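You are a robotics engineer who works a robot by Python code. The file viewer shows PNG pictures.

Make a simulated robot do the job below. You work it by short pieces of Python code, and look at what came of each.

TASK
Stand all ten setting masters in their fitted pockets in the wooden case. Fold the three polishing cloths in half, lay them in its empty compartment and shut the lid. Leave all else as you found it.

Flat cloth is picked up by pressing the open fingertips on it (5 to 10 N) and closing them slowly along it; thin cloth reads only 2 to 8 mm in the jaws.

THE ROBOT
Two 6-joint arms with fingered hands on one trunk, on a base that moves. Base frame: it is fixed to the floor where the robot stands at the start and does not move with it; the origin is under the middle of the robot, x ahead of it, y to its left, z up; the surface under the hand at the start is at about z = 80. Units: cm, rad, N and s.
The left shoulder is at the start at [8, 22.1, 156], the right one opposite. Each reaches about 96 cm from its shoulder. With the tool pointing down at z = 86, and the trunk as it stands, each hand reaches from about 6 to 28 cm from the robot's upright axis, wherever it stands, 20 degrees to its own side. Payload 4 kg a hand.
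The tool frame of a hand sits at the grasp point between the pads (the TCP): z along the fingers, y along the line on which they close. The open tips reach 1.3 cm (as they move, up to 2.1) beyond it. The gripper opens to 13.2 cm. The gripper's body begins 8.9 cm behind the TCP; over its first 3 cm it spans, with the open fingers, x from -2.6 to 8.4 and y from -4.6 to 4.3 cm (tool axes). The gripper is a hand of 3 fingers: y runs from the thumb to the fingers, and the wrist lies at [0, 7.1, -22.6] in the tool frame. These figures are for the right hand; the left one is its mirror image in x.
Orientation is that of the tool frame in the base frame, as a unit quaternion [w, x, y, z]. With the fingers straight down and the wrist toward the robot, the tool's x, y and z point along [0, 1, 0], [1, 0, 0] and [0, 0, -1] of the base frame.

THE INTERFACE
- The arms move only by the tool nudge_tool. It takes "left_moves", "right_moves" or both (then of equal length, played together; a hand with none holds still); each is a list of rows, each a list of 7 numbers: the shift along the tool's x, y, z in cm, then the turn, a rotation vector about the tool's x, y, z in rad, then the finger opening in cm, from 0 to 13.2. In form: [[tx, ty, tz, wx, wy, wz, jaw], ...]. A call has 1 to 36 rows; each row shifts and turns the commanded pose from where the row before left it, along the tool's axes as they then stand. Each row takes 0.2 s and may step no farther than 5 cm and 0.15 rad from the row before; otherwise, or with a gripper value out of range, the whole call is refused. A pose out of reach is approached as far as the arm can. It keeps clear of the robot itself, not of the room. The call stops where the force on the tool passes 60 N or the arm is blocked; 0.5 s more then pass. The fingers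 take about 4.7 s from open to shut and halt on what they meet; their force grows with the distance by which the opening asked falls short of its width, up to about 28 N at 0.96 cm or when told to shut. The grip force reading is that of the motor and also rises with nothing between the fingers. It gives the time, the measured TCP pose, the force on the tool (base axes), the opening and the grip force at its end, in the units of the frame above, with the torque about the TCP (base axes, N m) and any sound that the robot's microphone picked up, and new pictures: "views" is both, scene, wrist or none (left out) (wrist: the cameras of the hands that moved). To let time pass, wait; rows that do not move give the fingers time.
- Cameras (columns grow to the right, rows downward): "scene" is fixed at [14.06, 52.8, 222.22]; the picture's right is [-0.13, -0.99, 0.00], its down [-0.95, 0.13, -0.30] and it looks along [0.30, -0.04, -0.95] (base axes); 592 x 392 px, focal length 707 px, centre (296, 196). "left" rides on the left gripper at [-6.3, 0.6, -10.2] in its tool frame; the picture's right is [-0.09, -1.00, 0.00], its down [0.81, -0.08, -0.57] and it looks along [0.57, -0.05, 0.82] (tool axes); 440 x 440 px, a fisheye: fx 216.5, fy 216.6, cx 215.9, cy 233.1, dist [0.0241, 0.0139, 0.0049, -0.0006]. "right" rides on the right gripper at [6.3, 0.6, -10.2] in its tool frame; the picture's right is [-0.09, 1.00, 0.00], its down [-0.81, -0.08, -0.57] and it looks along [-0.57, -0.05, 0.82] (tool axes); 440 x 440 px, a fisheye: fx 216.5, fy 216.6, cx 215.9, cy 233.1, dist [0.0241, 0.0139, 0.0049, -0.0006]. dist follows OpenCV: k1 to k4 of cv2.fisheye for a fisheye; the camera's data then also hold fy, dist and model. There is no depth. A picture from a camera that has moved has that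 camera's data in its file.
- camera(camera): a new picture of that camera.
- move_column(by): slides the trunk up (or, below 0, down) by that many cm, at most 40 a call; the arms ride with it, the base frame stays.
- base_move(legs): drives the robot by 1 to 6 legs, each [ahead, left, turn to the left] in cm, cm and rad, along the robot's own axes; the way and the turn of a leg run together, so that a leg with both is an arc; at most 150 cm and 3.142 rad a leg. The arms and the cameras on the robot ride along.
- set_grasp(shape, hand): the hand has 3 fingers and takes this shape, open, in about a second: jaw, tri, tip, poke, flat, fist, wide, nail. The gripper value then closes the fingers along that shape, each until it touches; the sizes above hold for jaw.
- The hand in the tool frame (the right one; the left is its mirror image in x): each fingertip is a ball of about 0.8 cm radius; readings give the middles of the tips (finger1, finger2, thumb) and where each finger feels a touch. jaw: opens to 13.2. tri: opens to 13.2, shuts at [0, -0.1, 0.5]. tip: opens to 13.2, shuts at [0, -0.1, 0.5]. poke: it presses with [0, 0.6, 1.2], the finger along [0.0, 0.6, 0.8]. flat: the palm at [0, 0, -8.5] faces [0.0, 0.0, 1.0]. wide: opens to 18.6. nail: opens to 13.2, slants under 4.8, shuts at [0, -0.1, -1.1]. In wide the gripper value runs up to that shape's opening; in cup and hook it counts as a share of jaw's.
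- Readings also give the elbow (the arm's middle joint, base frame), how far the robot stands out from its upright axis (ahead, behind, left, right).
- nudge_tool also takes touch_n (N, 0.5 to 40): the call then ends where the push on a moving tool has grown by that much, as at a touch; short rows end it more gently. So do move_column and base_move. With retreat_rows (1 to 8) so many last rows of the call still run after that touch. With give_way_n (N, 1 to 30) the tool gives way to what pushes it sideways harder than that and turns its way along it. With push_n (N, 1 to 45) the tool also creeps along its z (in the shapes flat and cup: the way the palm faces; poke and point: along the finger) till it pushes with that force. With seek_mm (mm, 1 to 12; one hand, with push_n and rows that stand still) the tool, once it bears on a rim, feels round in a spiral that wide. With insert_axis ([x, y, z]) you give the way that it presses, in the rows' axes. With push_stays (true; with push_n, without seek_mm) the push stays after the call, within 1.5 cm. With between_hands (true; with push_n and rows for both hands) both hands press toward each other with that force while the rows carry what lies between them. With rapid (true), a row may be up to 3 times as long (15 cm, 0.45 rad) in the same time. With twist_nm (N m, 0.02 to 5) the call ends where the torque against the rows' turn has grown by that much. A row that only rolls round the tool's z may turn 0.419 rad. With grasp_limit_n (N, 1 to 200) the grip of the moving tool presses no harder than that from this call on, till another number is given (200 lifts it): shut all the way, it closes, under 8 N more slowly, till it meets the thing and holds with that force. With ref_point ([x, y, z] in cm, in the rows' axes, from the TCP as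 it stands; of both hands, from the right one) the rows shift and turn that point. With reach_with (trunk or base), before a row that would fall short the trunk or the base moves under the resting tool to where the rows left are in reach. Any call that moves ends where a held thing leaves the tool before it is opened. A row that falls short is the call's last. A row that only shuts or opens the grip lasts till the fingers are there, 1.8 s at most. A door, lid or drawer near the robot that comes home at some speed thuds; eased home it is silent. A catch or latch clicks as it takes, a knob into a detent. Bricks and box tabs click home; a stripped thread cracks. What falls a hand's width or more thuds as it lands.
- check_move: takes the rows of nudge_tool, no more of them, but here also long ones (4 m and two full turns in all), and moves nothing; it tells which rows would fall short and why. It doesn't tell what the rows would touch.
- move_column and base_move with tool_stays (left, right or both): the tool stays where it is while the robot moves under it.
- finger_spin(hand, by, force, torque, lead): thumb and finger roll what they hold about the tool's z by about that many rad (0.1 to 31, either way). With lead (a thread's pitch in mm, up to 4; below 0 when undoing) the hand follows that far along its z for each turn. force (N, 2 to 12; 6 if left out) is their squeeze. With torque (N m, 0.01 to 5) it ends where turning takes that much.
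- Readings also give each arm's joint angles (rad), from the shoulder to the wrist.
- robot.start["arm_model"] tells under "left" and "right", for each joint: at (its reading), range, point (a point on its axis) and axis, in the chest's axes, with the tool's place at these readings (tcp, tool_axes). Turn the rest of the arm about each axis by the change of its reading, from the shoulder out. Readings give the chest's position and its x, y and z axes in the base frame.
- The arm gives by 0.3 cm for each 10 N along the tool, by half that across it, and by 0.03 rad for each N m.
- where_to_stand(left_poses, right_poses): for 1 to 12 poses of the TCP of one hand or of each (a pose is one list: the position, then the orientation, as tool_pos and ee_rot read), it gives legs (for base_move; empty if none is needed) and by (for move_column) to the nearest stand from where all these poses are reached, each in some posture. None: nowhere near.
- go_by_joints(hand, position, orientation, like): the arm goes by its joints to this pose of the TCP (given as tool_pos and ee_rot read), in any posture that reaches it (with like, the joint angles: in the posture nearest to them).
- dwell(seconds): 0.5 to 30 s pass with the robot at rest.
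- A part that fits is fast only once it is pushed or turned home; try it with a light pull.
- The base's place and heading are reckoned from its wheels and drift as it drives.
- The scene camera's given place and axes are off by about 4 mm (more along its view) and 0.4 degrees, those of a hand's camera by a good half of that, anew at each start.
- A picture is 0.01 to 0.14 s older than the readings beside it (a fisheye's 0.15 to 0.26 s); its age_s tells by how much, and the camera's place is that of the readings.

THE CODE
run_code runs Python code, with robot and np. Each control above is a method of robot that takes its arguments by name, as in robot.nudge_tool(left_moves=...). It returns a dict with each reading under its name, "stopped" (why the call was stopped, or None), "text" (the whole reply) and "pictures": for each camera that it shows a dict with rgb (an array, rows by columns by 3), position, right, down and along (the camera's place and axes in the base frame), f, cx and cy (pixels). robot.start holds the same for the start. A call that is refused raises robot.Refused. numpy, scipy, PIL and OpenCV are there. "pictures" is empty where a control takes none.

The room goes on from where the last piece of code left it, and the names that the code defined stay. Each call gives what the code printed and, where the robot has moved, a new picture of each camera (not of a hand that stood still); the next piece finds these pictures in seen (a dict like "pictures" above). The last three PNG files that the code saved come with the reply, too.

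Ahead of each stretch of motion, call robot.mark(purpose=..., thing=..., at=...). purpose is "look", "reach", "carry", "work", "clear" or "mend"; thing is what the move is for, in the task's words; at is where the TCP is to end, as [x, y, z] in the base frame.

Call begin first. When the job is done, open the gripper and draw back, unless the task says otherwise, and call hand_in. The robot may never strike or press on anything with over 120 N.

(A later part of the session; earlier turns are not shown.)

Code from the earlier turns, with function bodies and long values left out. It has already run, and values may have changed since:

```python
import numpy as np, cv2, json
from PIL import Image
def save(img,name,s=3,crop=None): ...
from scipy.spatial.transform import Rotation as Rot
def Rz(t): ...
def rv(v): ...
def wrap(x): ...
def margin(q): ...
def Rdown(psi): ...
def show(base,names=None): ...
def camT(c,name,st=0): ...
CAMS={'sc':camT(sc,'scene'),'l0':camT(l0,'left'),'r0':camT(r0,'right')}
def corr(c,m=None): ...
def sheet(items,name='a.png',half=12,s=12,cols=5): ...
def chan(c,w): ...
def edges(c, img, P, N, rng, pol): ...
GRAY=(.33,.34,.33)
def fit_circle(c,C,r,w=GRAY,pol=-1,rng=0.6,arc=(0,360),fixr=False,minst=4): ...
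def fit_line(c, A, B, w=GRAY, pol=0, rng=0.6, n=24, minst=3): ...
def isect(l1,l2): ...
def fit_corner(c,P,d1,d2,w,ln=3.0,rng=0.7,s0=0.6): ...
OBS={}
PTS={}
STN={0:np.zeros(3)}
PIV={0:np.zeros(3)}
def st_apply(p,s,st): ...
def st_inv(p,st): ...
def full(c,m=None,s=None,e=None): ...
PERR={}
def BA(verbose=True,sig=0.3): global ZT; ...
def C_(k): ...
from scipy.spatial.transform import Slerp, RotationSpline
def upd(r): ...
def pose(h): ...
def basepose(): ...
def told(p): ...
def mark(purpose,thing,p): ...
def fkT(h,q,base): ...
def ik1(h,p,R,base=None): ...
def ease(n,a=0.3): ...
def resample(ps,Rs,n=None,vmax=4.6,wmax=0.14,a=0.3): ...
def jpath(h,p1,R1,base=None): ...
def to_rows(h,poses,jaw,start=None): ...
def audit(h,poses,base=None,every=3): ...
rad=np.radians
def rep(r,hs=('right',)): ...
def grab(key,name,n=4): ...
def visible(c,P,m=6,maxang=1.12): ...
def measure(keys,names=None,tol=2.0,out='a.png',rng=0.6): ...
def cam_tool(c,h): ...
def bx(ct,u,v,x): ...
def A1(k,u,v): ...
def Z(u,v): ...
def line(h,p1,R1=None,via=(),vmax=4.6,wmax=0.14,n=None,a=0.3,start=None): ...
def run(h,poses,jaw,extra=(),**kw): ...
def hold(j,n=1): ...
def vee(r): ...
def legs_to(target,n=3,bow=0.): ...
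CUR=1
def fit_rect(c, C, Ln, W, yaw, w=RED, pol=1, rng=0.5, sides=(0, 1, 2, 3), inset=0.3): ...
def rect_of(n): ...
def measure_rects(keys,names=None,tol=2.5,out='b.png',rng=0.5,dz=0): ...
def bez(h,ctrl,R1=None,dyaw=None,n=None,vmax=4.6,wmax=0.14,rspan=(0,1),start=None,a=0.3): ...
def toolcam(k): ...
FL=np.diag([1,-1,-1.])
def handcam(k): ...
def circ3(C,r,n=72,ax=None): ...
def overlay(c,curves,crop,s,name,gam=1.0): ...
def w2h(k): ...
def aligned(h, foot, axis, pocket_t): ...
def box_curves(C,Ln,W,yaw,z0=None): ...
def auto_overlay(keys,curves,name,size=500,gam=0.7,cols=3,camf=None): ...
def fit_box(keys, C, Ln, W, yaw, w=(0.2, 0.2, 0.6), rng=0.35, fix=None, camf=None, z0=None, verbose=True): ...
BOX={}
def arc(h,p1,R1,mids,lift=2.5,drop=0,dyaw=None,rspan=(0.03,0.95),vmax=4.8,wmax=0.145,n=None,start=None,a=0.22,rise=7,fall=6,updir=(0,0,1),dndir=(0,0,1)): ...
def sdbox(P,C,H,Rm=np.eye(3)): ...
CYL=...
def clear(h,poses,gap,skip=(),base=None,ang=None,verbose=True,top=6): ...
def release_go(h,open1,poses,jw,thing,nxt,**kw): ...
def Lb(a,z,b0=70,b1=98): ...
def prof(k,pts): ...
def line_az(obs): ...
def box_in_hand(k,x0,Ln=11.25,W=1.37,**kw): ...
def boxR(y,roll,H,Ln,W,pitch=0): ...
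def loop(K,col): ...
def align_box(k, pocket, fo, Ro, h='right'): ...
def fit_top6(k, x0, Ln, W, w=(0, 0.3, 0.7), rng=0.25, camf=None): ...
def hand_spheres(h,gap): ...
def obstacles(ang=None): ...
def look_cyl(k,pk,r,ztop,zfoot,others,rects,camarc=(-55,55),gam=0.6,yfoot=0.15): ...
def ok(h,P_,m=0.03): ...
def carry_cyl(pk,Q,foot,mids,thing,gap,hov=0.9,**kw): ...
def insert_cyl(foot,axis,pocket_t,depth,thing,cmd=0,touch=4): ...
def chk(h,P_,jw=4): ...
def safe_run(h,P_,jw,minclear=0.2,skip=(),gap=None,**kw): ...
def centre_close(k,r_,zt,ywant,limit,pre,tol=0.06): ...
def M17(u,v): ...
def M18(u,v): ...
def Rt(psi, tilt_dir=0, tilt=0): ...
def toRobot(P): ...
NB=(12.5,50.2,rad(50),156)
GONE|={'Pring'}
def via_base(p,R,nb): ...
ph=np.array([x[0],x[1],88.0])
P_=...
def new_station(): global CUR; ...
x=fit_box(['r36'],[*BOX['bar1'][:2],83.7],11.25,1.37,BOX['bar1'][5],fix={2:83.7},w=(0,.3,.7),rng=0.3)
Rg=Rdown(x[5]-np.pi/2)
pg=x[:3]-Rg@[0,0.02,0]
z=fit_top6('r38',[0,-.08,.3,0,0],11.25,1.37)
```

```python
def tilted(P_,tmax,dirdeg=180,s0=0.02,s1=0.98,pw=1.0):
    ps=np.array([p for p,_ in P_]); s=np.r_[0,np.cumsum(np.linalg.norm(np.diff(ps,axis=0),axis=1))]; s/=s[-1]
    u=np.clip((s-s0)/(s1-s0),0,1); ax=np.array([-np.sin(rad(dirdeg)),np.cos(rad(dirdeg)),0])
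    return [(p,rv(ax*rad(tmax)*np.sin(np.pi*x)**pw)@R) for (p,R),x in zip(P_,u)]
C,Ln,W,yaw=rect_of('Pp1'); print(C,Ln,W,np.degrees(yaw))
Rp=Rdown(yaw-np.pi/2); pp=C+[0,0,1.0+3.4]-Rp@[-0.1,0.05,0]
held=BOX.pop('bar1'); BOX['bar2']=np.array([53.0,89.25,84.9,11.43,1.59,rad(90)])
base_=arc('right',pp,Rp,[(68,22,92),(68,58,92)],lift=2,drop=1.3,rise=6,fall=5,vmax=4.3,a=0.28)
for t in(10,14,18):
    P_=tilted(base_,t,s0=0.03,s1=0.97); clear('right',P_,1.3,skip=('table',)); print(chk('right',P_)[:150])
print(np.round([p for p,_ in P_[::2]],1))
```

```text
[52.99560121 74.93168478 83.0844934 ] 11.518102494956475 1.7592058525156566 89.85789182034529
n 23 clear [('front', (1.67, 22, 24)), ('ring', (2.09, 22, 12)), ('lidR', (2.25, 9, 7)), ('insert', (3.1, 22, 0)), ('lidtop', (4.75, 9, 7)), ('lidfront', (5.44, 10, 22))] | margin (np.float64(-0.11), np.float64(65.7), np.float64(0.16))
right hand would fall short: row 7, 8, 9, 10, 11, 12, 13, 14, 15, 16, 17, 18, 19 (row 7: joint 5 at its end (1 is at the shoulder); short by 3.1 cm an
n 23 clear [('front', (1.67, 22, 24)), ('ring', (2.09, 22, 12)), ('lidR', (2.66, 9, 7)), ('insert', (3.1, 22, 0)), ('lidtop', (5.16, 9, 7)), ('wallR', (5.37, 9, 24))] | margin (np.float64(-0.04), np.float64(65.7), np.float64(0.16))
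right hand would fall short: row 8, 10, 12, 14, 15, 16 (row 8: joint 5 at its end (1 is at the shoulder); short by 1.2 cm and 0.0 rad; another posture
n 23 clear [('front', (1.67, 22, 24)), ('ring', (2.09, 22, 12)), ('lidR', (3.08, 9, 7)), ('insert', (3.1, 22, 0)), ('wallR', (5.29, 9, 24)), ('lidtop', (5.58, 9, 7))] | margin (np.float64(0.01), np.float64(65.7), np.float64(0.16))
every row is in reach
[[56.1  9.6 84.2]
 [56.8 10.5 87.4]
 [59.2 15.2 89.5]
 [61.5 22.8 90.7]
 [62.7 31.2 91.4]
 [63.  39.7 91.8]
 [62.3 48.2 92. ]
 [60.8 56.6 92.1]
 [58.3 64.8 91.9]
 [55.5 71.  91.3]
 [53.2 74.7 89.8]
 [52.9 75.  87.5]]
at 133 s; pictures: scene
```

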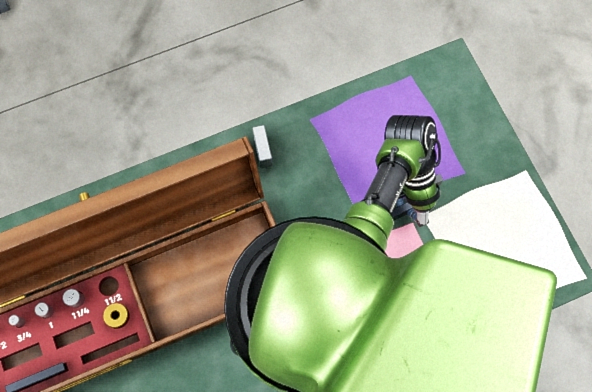

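```python
P_=tilted(base_,22,s0=0.03,s1=0.97,pw=0.9)
mark('carry','bar setting master',pp)
r=safe_run('right',P_,0,skip=('table',),gap=1.3); print(pp)
grab('r39','right'); save(CAMS['r39']['rgb'],'c.png',3)
GONE|={'Pp2'}
measure(['r39'],['P112'],tol=10,out=None,rng=0.8); measure_rects(['r39'],['Pb1','Pb2'],tol=10,rng=0.8)
```

```text
n 23 clear [('front', (1.67, 22, 24)), ('ring', (2.09, 22, 12)), ('insert', (3.1, 22, 0)), ('lidR', (3.52, 9, 7)), ('wallR', (5.21, 9, 24)), ('div', (5.52, 17, 24))] | margin (np.float64(0.05), np.float64(65.7), np.float64(0.17))
t 138.9 stopped: None
 right p [52.9  75.   87.42] yaw 359.8 z-axis [-0.001 -0.006 -1.   ] F [ 0.2  0.1 -5. ] T [-0.02  0.01  0.  ] gap 1.25 grip 21.8 
 right_fingertips: [[1.23, 1.35, 0.52], [-1.19, 1.31, 0.6], [0.05, -1.43, 0.3]] | right_touch: [[1.06, 0.82, 0.43], [-1.24, 0.78, 0.52], [-0.05, -0.81, 0.35]] | right joints allow a turn about the tool's z of: [1.92, -0.349] | base [ 12.403  50.514   0.871 155.97 ]
[52.94584939 75.03180849 87.4844934 ]
at 139 s; pictures: scene, right, c.png, b.png
```

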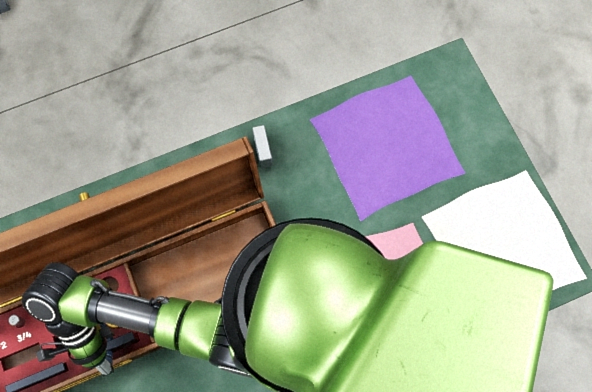

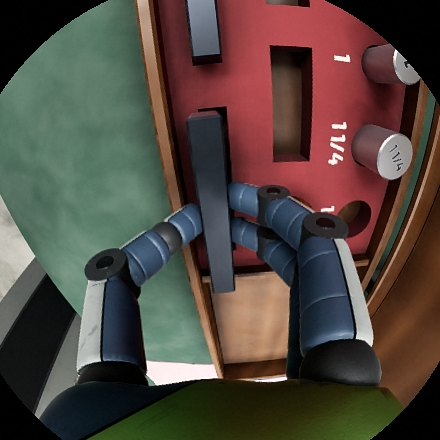

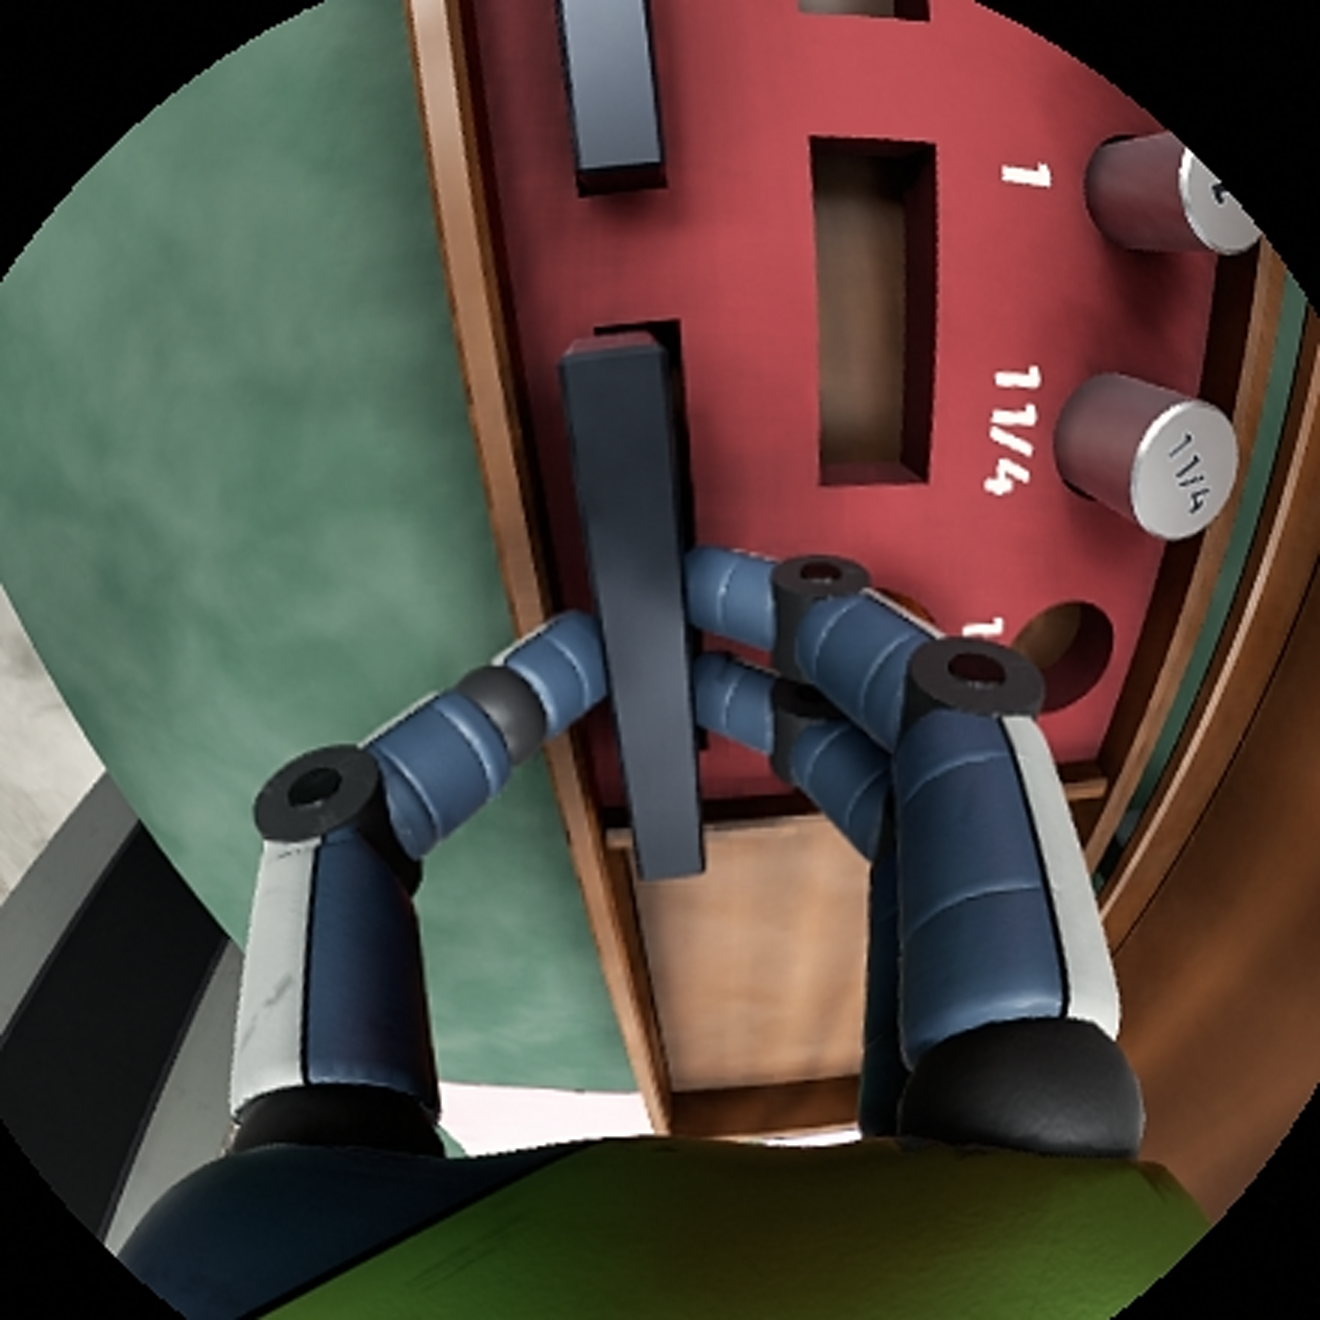

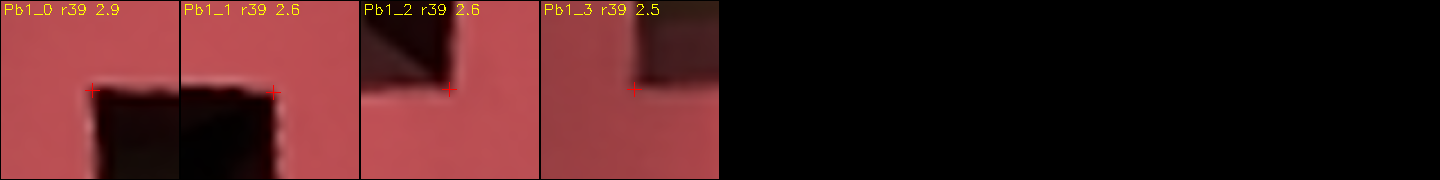

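```python
BA([]); print(PERR['r39'].round(3))
hc=handcam('r39'); f2,M=w2h('r39'); K=np.array([f2(PTS['Pp1_%d'%i]) for i in range(4)]); print(K.round(2),K.mean(0).round(3)); d=(K[0]+K[1]-K[2]-K[3]); print('slot yaw',np.degrees(np.arctan2(d[1],d[0])))
z=fit_top6('r39',[-0.1,-.12,.42,0,0],11.25,1.37,rng=0.18)
def bar_curves(z,Ln=11.25,W=1.37,H=3.7,ch=0.09,roll=0):
    Rm=Rz(z[3])@rv([0,z[4],0])@rv([roll,0,0]); s=((1,1),(1,-1),(-1,-1),(-1,1))
    return loop([z[:3]+Rm@[sx*Ln/2,sy*W/2,0] for sx,sy in s],(0,255,0))+loop([z[:3]+Rm@[sx*(Ln/2+ch),sy*W/2,-H] for sx,sy in s],(255,255,0))
cv=bar_curves(z)+loop(K,(0,255,255))
Image.fromarray(np.vstack([np.hstack([overlay(hc,c_,np.array([180,96,232,136]),14,None,0.5),overlay(hc,c_,np.array([195,240,247,280])+[0,20,0,20],14,None,0.6)]) for c_ in(cv,[])])).save('a.png')
```

```text
ZT 79.87 +- 0.14 {0: array([0., 0., 0.]), 1: array([-0.2113,  1.0607,  0.0123]), 2: array([-0.1059,  1.1152,  0.0158])}
scene [ 0.28 -0.06  0.32] [-0.0034  0.0013  0.0033] +- [0.25 0.25 0.14]
left [0.08 0.06 0.01] [ 0.0009 -0.0002 -0.0004] +- [0.08 0.09 0.11]
right [0.08 0.04 0.02] [-0.0013 -0.0009  0.0019] +- [0.03 0.08 0.11]
rms {'l0': 0.15, 'l1': 0.2, 'r0': 0.13, 'r1': 0.14, 'r10': 0.29, 'r13': 0.18, 'r14': 0.06, 'r16': 0.06, 'r17': 0.08, 'r2': 0.13, 'r20': 0.07, 'r21': 0.07, 'r24': 0.08, 'r26': 0.1, 'r27': 0.07, 'r28': 0.06, 'r29': 0.08, 'r3': 0.2, 'r31': 0.06, 'r32': 0.04, 'r34': 0.18, 'r36': 0.21, 'r37': 0.2, 'r39': 0.09, 'r6': 0.09, 'r7': 0.08, 'r8': 0.06, 'r9': 0.21, 'sc': 0.12, 'sc1': 0.13, 'sc6': 0.14}
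[-0.038  0.009  0.039 -0.    -0.001  0.   ]
[[ 5.76  0.48 -4.31]
 [ 5.76 -1.3  -4.31]
 [-5.76 -1.27 -4.39]
 [-5.77  0.47 -4.4 ]] [-3.000e-03 -4.060e-01 -4.351e+00]
slot yaw -0.04940725817483182
r39 top [-0.08 -0.14  0.49] yaw 0.22 pitch 0.50 mad 0.21 [11 43 12 44]
at 139 s; pictures: a.png
```

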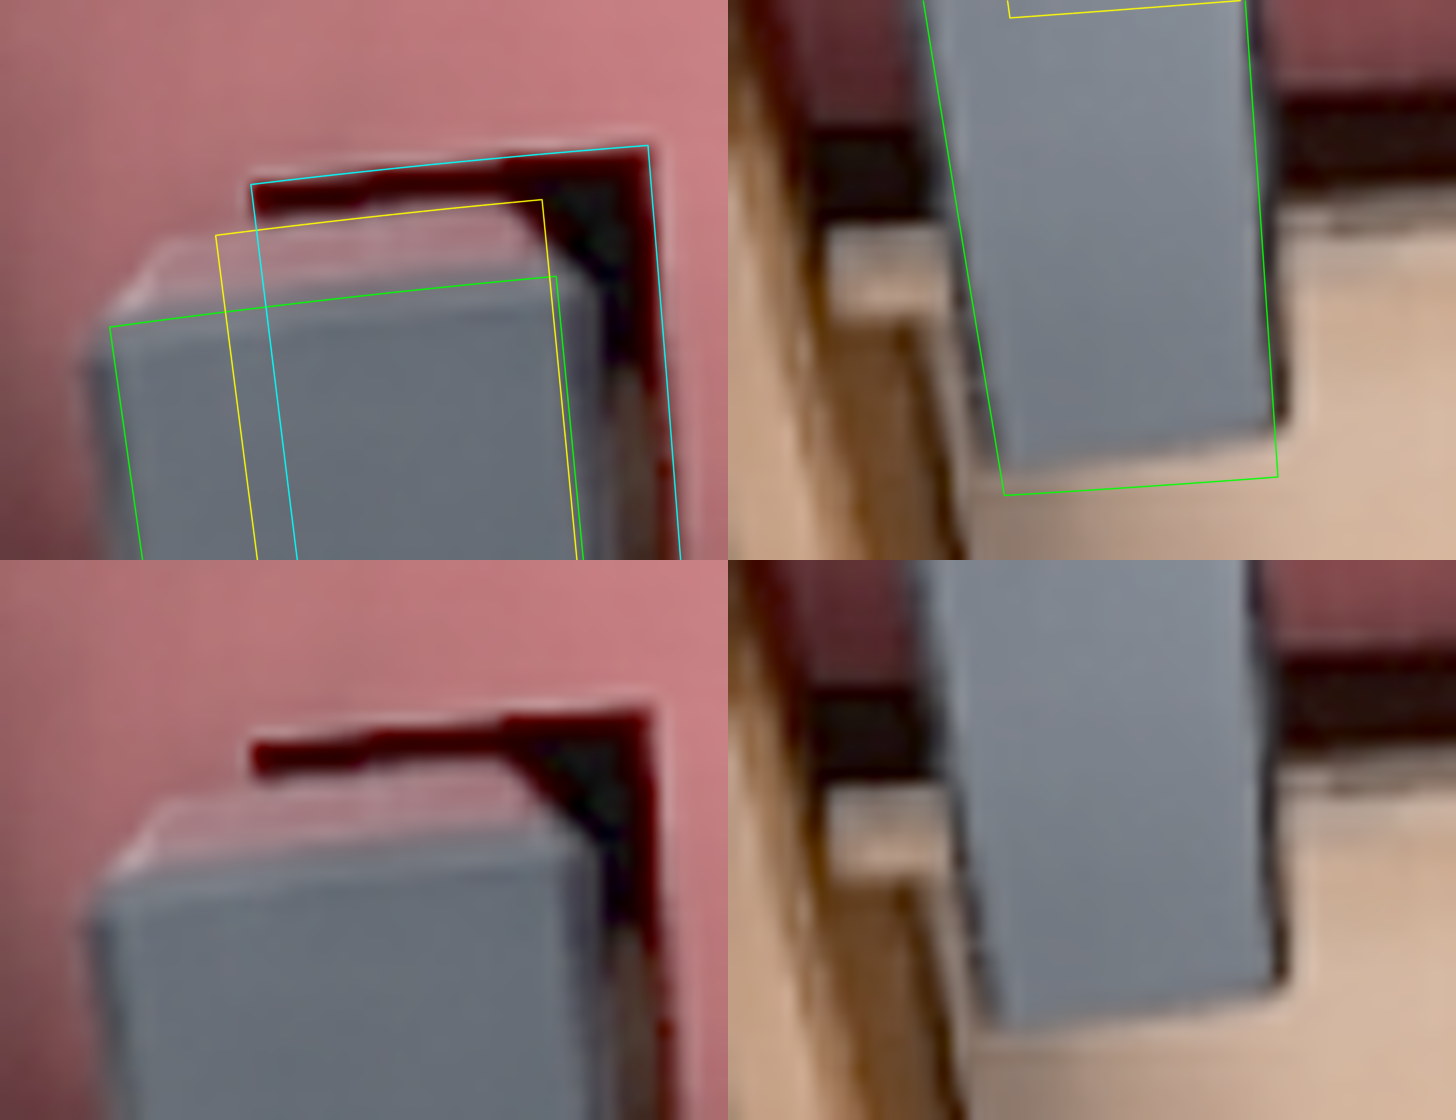

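```python
def insert_box(k,pocket,fo,Ro,Lo,depth,thing,pitch=3.5,end=1,touch=6,h='right',dry=False,y_off=0):
    f2,M=w2h(k); C,Ln,W,yaw=rect_of(pocket); p,R=pose(h); Hm=R@FL
    Cw=p+Hm@f2(C); u=Hm@M@[np.cos(yaw),np.sin(yaw),0]; ya=np.arctan2(u[1],u[0])
    if (Hm@Ro[:,0])@u<0: ya+=np.pi
    Rs=Rz(ya); g0=(Ln-Lo)/2; h0=(p+Hm@np.asarray(fo))[2]-Cw[2]
    def P(th,gap,zz):
        Rb=Rs@rv([0,end*rad(th),0]); E=Cw+Rs@[end*(Ln/2-gap),y_off,zz]; cen=E-Rb@[end*Lo/2,0,0]
        Q=Rb@Ro.T@FL; return cen-Q@FL@np.asarray(fo),Q
    rise=Lo*np.sin(rad(pitch)); zin=-min(0.35,rise*0.55)
    seq=[P(pitch*.5,.25,h0-rise*.35),P(pitch,.3,0.42),P(pitch,.3,0.25),P(pitch,.3,0.05),P(pitch,.3,zin*.6),P(pitch,.2,zin),P(pitch,0.03,zin),P(pitch,0.0,zin),
         P(pitch*.6,0.0,zin-.05),P(pitch*.25,0.0,zin-.12),P(0,g0*.6,zin-.25)]+[P(0,g0,zz) for zz in np.linspace(zin-.25,-depth,max(2,int((depth+zin-.25)/0.35)+2))[1:]]
    if dry: return seq
    mark('carry',thing,seq[-1][0]); r=run(h,seq,0,touch_n=touch); print(seq[-1][0]); return r
Ro=Rz(rad(0.2))@rv([0.045,0,0]); fo=np.array([-0.11,0.04,-3.4])
seq=insert_box('r39','Pp1',fo,Ro,11.43,0.8,'bar setting master',dry=True); clear('right',seq,1.3); print(chk('right',seq))
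r=insert_box('r39','Pp1',fo,Ro,11.43,0.8,'bar setting master')
grab('r40','right'); z2=fit_top6('r40',[-.11,-.12,.42,0,0],11.25,1.37,rng=0.18); save(CAMS['r40']['rgb'],'a.png',5,(140,80,300,320))
```

```text
n 12 clear [('front', (0.44, 11, 24)), ('ring', (1.06, 11, 13)), ('insert', (1.22, 11, 24)), ('table', (4.38, 11, 24)), ('c114', (5.72, 11, 7)), ('div', (5.75, 11, 12))] | margin (np.float64(0.18), np.float64(63.0), np.float64(0.03))
every row is in reach
t 141.6 stopped: None
 right p [53.15 75.08 85.74] yaw 359.9 z-axis [ 0.042  0.002 -0.999] F [ 0.1 -0.1 -4.9] T [0.03 0.01 0.01] gap 1.25 grip 21.7 
 right_fingertips: [[1.23, 1.35, 0.52], [-1.19, 1.31, 0.6], [0.05, -1.43, 0.3]] | right_touch: [[1.16, 0.83, 0.48], [-1.16, 0.8, 0.52], [-0.02, -0.83, 0.32]] | right joints allow a turn about the tool's z of: [1.92, -4.014] | base [ 12.356  50.454   0.872 155.97 ]
[53.11995391 75.05986368 85.66668684]
r40 top [-0.08 -0.14  0.45] yaw 0.07 pitch -1.32 mad 0.12 [11 44  7 44]
at 142 s; pictures: scene, right, a.png
```

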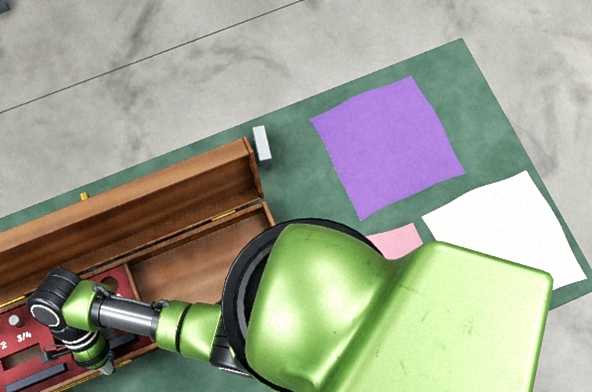

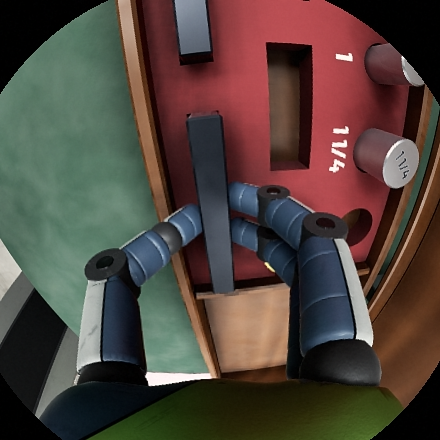

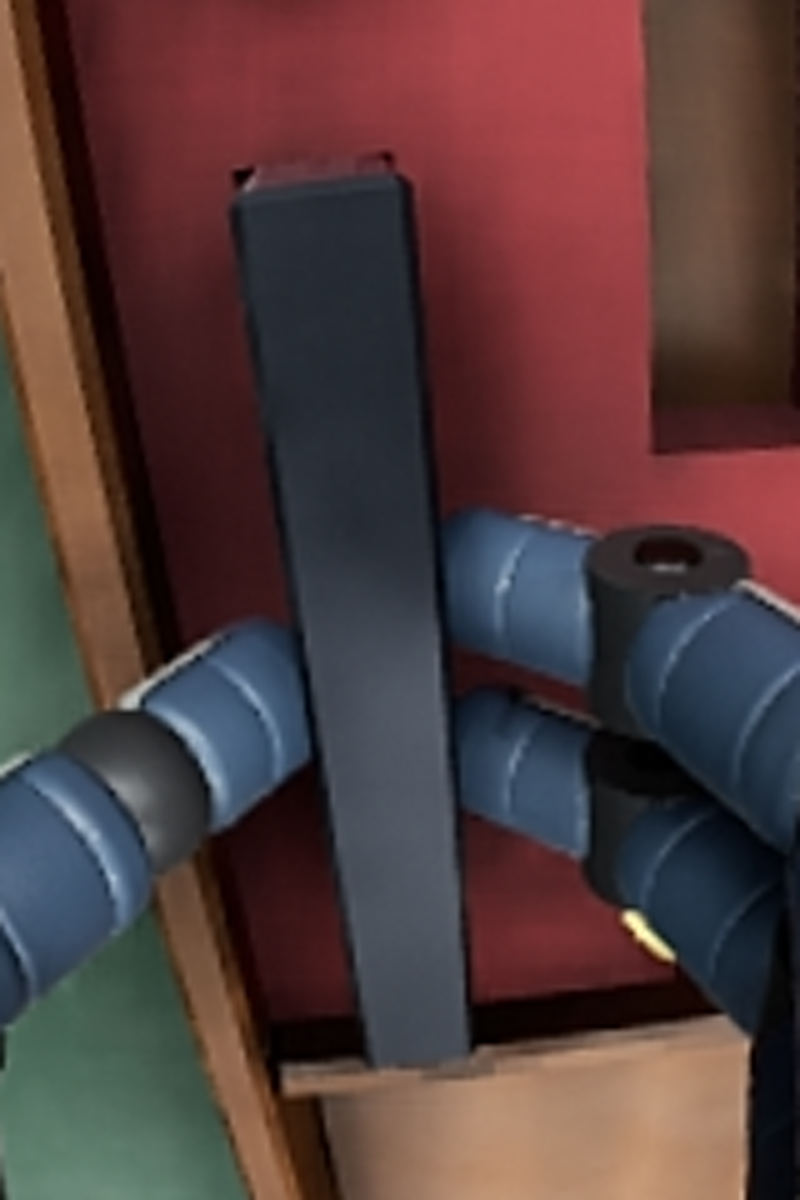

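```python
mark('clear','bar setting master',pose('right')[0])
r=rep(robot.nudge_tool(right_moves=hold(2.0,1),views='none'))
grab('r41','right'); measure_rects(['r41'],['Pb1'],tol=5,out=None); BA([])
C,Ln,W,yaw=rect_of('Pp1'); z3=fit_top6('r41',[C[0],C[1],84.85,yaw,0],11.25,1.37,camf=C_,rng=0.3); save(CAMS['r41']['rgb'],'a.png',5,(140,80,300,320))
BOX['bar1']=np.array([53.0,74.93,84.9,11.43,1.59,rad(90)]); GONE|={'Pp1'}
BOX['blk']=fit_box(['sc6','l1','r24','r9'],[80,32.06,84.95],7.45,2.36,BOX['blk'][5],w=GRAY,fix={2:84.95})
x=BOX['blk']; Rg=Rdown(x[5]-np.pi/2); pg=np.array([x[0],x[1],88.6]); CYL['c112']=(*PTS['c112'][:2],1.9,85); print(PTS['c112'])
P_=arc('right',pg,Rg,[(60,62,92),(60,18,96),(78,16,96)],lift=2.0,rise=4,fall=4,dyaw=wrap(x[5]-np.pi/2),rspan=(0.02,0.62)); jw=np.r_[[2.0]*3,[4.6]*(len(P_)-3)]
clear('right',P_,jw); print(chk('right',P_)); print(np.round([p for p,_ in P_[::2]],1))
```

```text
t 143.0 stopped: None
 right p [53.17 75.09 85.69] yaw 359.9 z-axis [ 0.044  0.001 -0.999] F [ 1.2 -0.3  0.2] T [ 0.06  0.02 -0.01] gap 1.8 grip 0.0 
 left_mean force: [-1.02, 0.38, -0.68] | right_mean force: [0.12, -0.16, -1.53] | right_fingertips: [[1.22, 1.71, 0.5], [-1.25, 1.76, 0.62], [0.08, -1.8, 0.42]] | right_touch: [-, -, [-0.03, -2.64, 0.77]] | right joints allow a turn about the tool's z of: [1.92, -4.014] | base [ 12.356  50.454   0.872 155.97 ]
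ZT 79.86 +- 0.14 {0: array([0., 0., 0.]), 1: array([-0.2156,  1.0648,  0.0123]), 2: array([-0.095 ,  1.1091,  0.0157])}
scene [ 0.28 -0.07  0.31] [-0.0034  0.0013  0.0032] +- [0.25 0.25 0.14]
left [0.09 0.06 0.02] [ 0.0009 -0.0002 -0.0004] +- [0.08 0.09 0.11]
right [0.08 0.03 0.03] [-0.0013 -0.001   0.0019] +- [0.03 0.08 0.11]
rms {'l0': 0.15, 'l1': 0.2, 'r0': 0.13, 'r1': 0.14, 'r10': 0.29, 'r13': 0.17, 'r14': 0.06, 'r16': 0.06, 'r17': 0.09, 'r2': 0.12, 'r20': 0.07, 'r21': 0.07, 'r24': 0.08, 'r26': 0.1, 'r27': 0.07, 'r28': 0.06, 'r29': 0.08, 'r3': 0.2, 'r31': 0.06, 'r32': 0.04, 'r34': 0.19, 'r36': 0.2, 'r37': 0.2, 'r39': 0.08, 'r41': 0.07, 'r6': 0.09, 'r7': 0.08, 'r8': 0.06, 'r9': 0.21, 'sc': 0.13, 'sc1': 0.14, 'sc6': 0.14}
r41 top [53.04 75.1  84.9 ] yaw 89.56 pitch 0.12 mad 0.12 [12 45 12 45]
box [80.03 32.05 84.85  7.6   2.55] yaw -10.51 n 181 mad px 0.12
[79.35803411 40.41061422 84.99532874]
n 23 clear [('lidfront', (-0.46, 14, 41)), ('lidR', (-0.46, 14, 41)), ('bar1', (0.7, 0, 24)), ('front', (0.93, 0, 24)), ('ring', (1.32, 0, 12)), ('lidtop', (1.88, 14, 41))] | margin (np.float64(0.11), np.float64(65.3), np.float64(0.16))
every row is in reach
[[53.2 75.1 86.8]
 [54.1 72.6 89.8]
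 [55.6 66.9 91. ]
 [57.1 61.3 91.8]
 [58.5 56.1 92.4]
 [59.9 51.  92.9]
 [61.6 45.5 93.4]
 [64.2 38.8 93.9]
 [68.7 30.7 94.3]
 [75.8 26.6 93.4]
 [79.5 30.3 90.8]
 [80.  32.  88.6]]
at 143 s; pictures: scene, right, a.png
```

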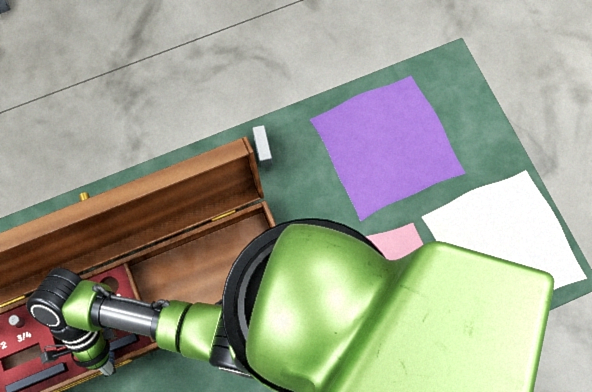

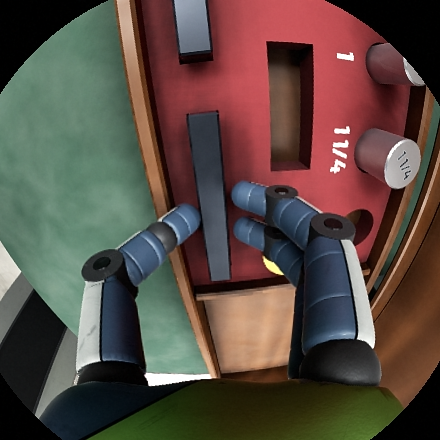

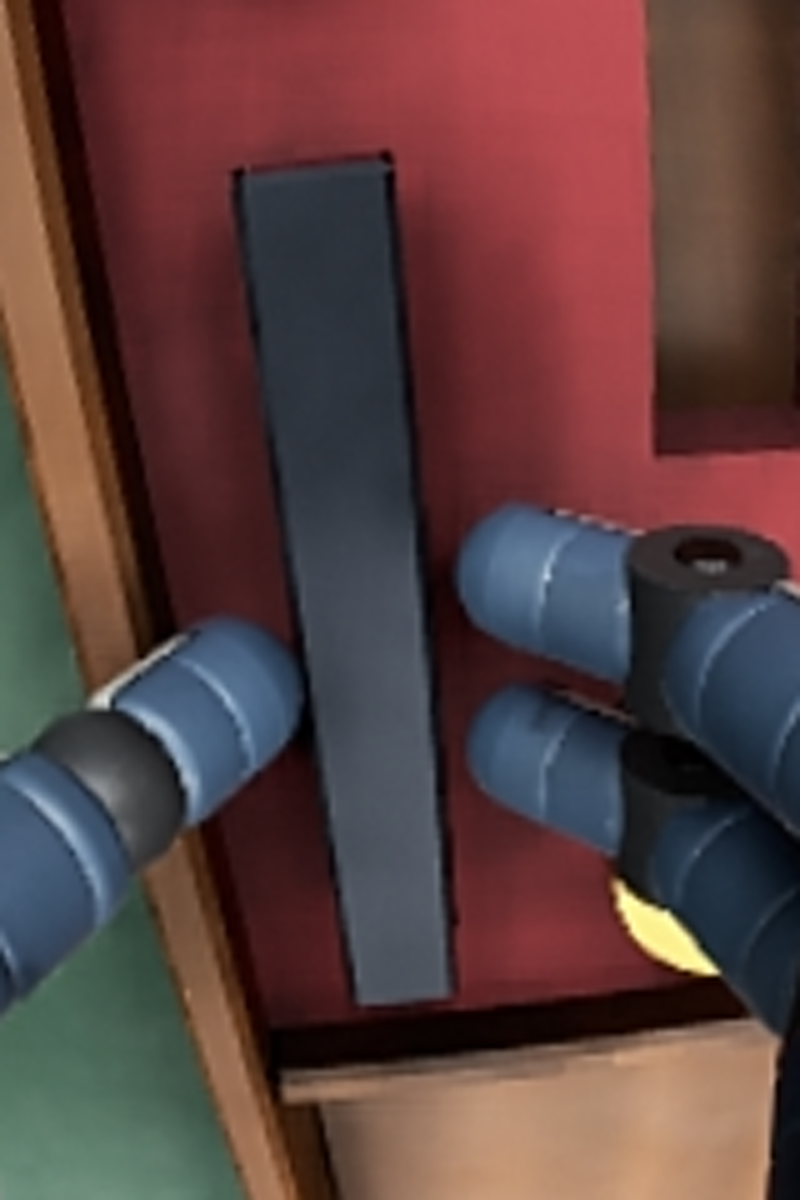

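```python
def clear_dense(h,P_,gap,**kw):
    D=[]; g=np.broadcast_to(gap,len(P_)); G=[]
    for i in range(len(P_)-1):
        D.append(P_[i]); G.append(g[i]); D.append(((P_[i][0]+P_[i+1][0])/2,Slerp([0,1],Rot.from_matrix([P_[i][1],P_[i+1][1]]))(0.5).as_matrix())); G.append(g[i])
    return clear(h,D+[P_[-1]],G+[g[-1]],**kw)
for mids in([(56,60,92),(52,16,95),(76,14,95)],[(57,55,92),(52,14,94),(74,12,95)],[(58,60,92),(54,30,93),(56,14,95),(80,18,95)]):
    P_=arc('right',pg,Rg,mids,lift=2.0,rise=4,fall=4,dyaw=wrap(x[5]-np.pi/2),rspan=(0.02,0.62)); jw=np.r_[[2.0]*3,[4.6]*(len(P_)-3)]
    clear_dense('right',P_,jw,skip=('bar1','front','ring','insert')); print(chk('right',P_)[:100])
```

```text
n 45 clear [('lidtop', (2.65, 44, 42)), ('lidfront', (2.65, 44, 42)), ('lidR', (2.65, 44, 42)), ('blk', (2.9, 44, 24)), ('c112', (3.9, 44, 24)), ('div', (4.57, 6, 12))] | margin (np.float64(0.11), np.float64(65.3), np.float64(0.08))
every row is in reach
n 45 clear [('lidtop', (2.65, 44, 42)), ('lidfront', (2.65, 44, 42)), ('lidR', (2.65, 44, 42)), ('blk', (2.9, 44, 24)), ('c112', (3.9, 44, 24)), ('div', (4.35, 5, 12))] | margin (np.float64(0.11), np.float64(65.3), np.float64(0.08))
every row is in reach
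n 47 clear [('lidtop', (2.65, 46, 42)), ('lidfront', (2.65, 46, 42)), ('lidR', (2.65, 46, 42)), ('blk', (2.9, 46, 24)), ('c112', (3.9, 46, 24)), ('div', (4.54, 6, 12))] | margin (np.float64(0.09), np.float64(65.3), np.float64(0.07))
every row is in reach
at 143 s; pictures: scene
```

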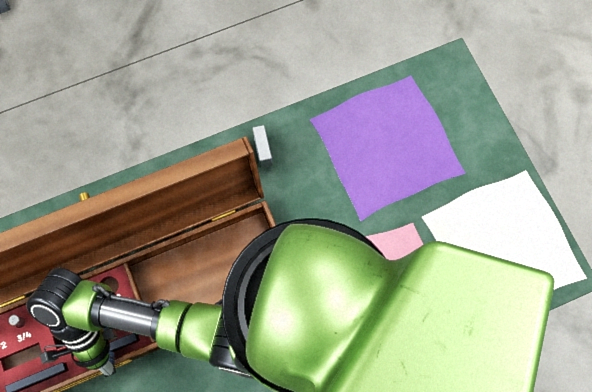

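```python
_hs2=hand_spheres
def hand_spheres(h,gap):
    sg=1 if h=='right' else -1
    return np.vstack([_hs2(h,gap),[(sg*5.6,1.5,-13.5,1.7),(sg*4.3,2.5,-16,1.7)]])
P_=arc('right',pg,Rg,[(56,60,92),(52,16,95),(76,14,95)],lift=2.0,rise=4,fall=4,dyaw=wrap(x[5]-np.pi/2),rspan=(0.02,0.62)); jw=np.r_[[2.0]*3,[4.6]*(len(P_)-3)]
mark('reach','1-2-3 block setting master',pg)
r=safe_run('right',P_,jw,minclear=0.5); print(pg)
grab('r42','right'); save(CAMS['r42']['rgb'],'c.png',3)
measure(['r42'],['c112','puFL','puNL'],tol=8,out=None,rng=0.8); BA(['c112'])
x=fit_box(['r42'],[80.03,32.05,84.95],7.45,2.36,BOX['blk'][5],w=GRAY,fix={2:84.95},rng=0.5); auto_overlay(['r42'],box_curves(x[:3],*x[3:]),'a.png',800)
```

```text
n 23 clear [('bar1', (0.72, 0, 24)), ('front', (0.95, 0, 24)), ('ring', (1.33, 0, 12)), ('insert', (2.34, 0, 24)), ('lidtop', (2.65, 22, 42)), ('lidfront', (2.65, 22, 42))] | margin (np.float64(0.11), np.float64(65.3), np.float64(0.16))
t 148.1 stopped: None
 right p [79.92 31.86 88.41] yaw 259.4 z-axis [-0.004 -0.001 -1.   ] F [0.1 0.2 0.2] T [-0.02 -0.    0.  ] gap 4.53 grip 0.0 
 right_fingertips: [[1.14, 3.13, 0.59], [-1.16, 3.08, 0.6], [0.06, -3.24, 0.42]] | right joints allow a turn about the tool's z of: [1.396, -4.538] | base [ 12.366  50.451   0.871 155.97 ]
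[80.03106357 32.04977907 88.6       ]
ZT 79.83 +- 0.14 {0: array([0., 0., 0.]), 1: array([-0.2061,  1.0587,  0.0122]), 2: array([-0.1409,  1.1084,  0.0156])}
scene [ 0.21 -0.09  0.33] [-0.0036  0.0016  0.0031] +- [0.24 0.24 0.14]
left [0.08 0.08 0.04] [ 0.0016  0.0002 -0.0004] +- [0.08 0.09 0.11]
right [0.1  0.05 0.03] [-0.0005 -0.001   0.0019] +- [0.03 0.08 0.11]
rms {'l0': 0.16, 'l1': 0.18, 'r0': 0.11, 'r1': 0.14, 'r10': 0.29, 'r13': 0.18, 'r14': 0.06, 'r16': 0.06, 'r17': 0.17, 'r2': 0.12, 'r20': 0.07, 'r21': 0.07, 'r24': 0.17, 'r26': 0.08, 'r27': 0.07, 'r28': 0.06, 'r29': 0.08, 'r3': 0.21, 'r31': 0.06, 'r32': 0.04, 'r34': 0.19, 'r36': 0.21, 'r37': 0.2, 'r39': 0.07, 'r41': 0.07, 'r42': 0.29, 'r6': 0.09, 'r7': 0.09, 'r8': 0.06, 'r9': 0.21, 'sc': 0.14, 'sc1': 0.15, 'sc6': 0.15}
    c112 [79.38 40.38 84.91] [0.07 0.07 0.15]
box [80.28 32.09 84.95  7.36  2.45] yaw -10.09 n 48 mad px 0.16
at 148 s; pictures: scene, right, c.png, a.png
```

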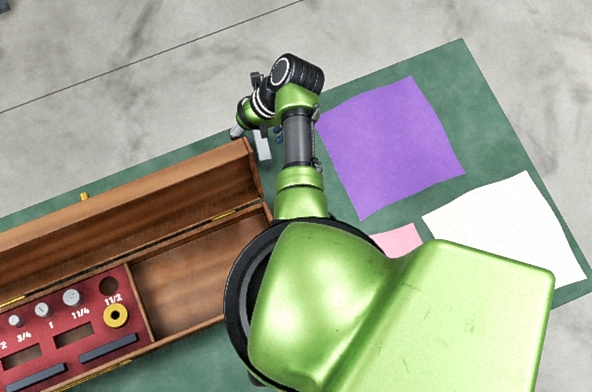

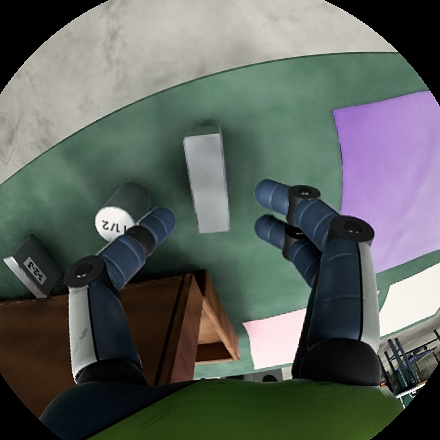

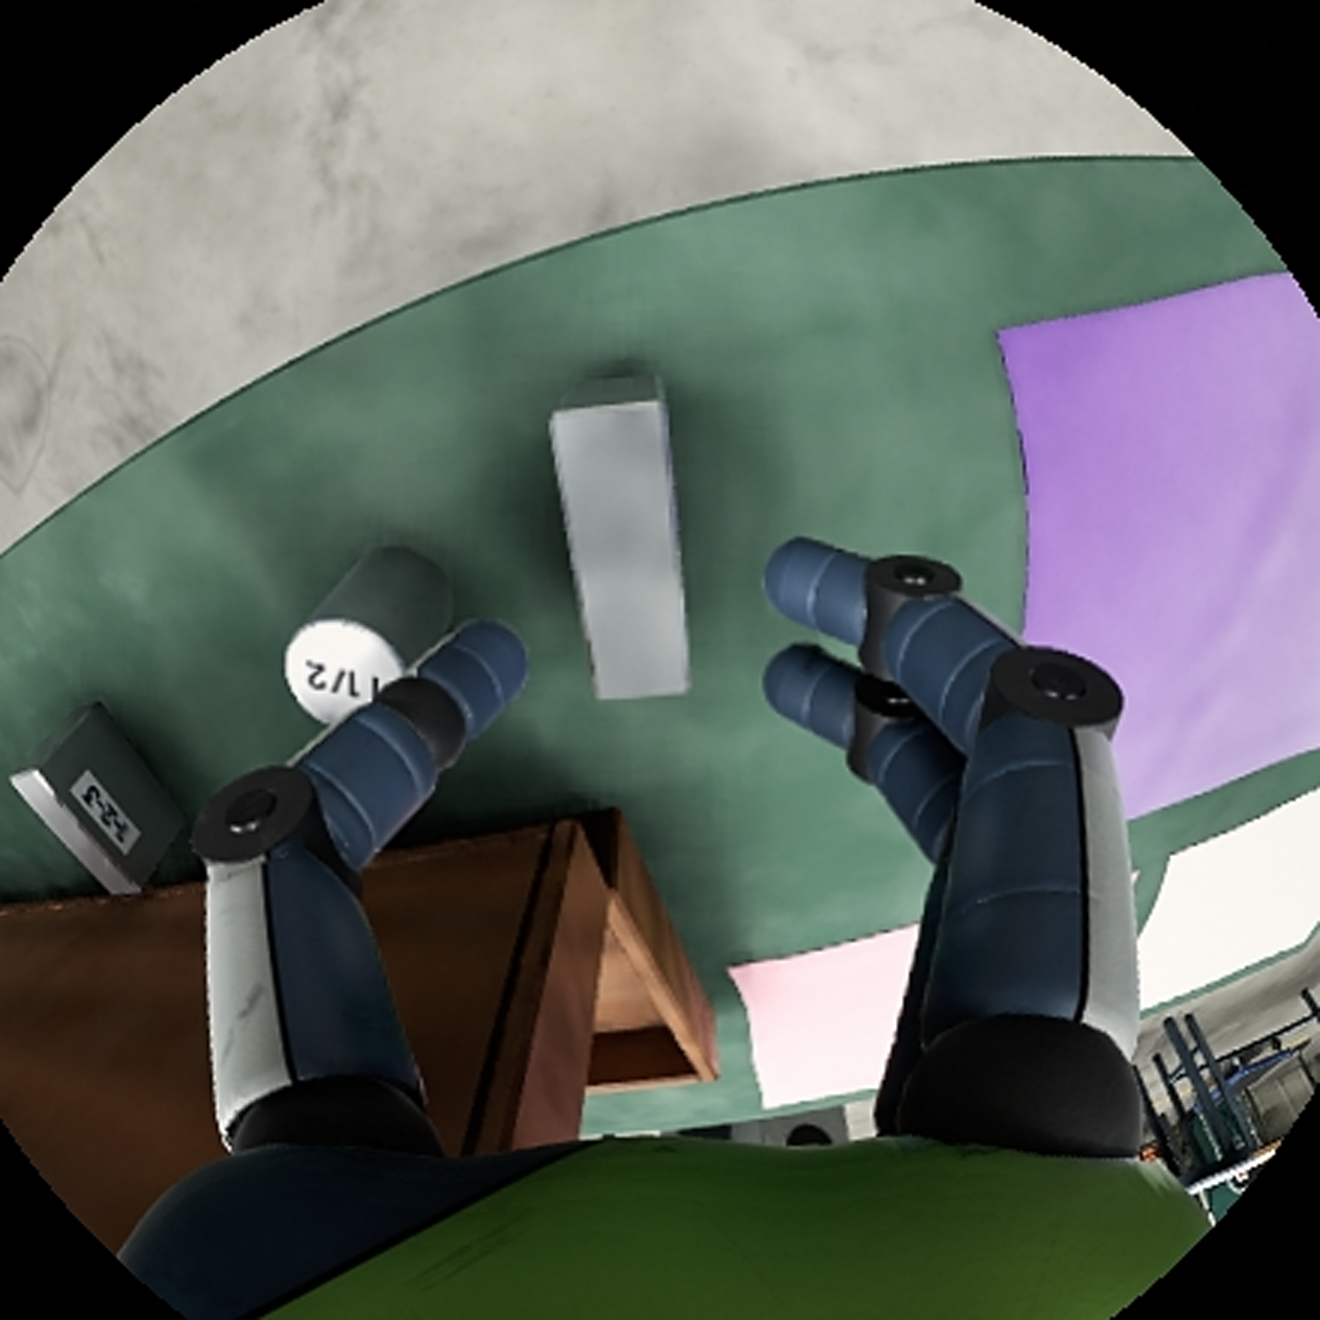

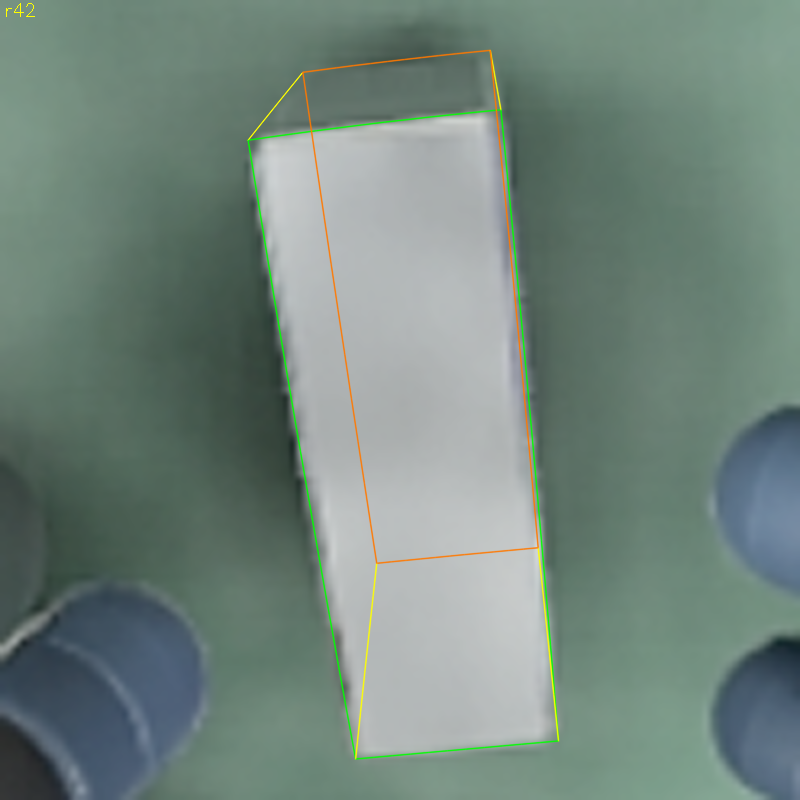

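```python
OBS.pop(('c112','r42'),None)
Rg=Rdown(x[5]-np.pi/2); pg=np.array([80.2,32.09,84.45])-Rg@[0,0.03,0]
mark('reach','1-2-3 block setting master',pg)
r=safe_run('right',line('right',pg,Rg,vmax=1.8),3.7,skip=('blk',)); print(pg)
grab('r43','right'); z=fit_top6('r43',[0,-.03,.5,0,0],7.44,2.42,w=GRAY,rng=0.4)
auto_overlay(['r43'],box_curves(z[:3],7.44,2.42,z[3],z0=z[2]-5.08),'a.png',800,camf=handcam)
```

```text
n 3 clear [('c112', (2.38, 2, 29)), ('lidtop', (2.86, 0, 42)), ('lidfront', (2.86, 0, 42)), ('lidR', (2.86, 0, 42)), ('table', (3.23, 2, 0)), ('lidback', (7.85, 2, 27))] | margin (np.float64(0.5), np.float64(68.4), np.float64(0.1))
t 149.2 stopped: None
 right p [80.14 32.14 84.45] yaw 259.8 z-axis [-0.006 -0.001 -1.   ] F [0.1 0.1 0.3] T [-0.02  0.01  0.02] gap 3.65 grip 0.1 
 right_fingertips: [[1.22, 2.6, 0.46], [-1.25, 2.65, 0.42], [-0.06, -2.72, 0.44]] | right joints allow a turn about the tool's z of: [1.396, -1.047] | base [ 12.318  50.456   0.871 155.97 ]
[80.20525617 32.11953596 84.45      ]
r43 top [ 0.02 -0.13  0.4 ] yaw 1.38 pitch 1.88 mad 0.32 [12 29 12 29]
at 149 s; pictures: scene, right, a.png
```

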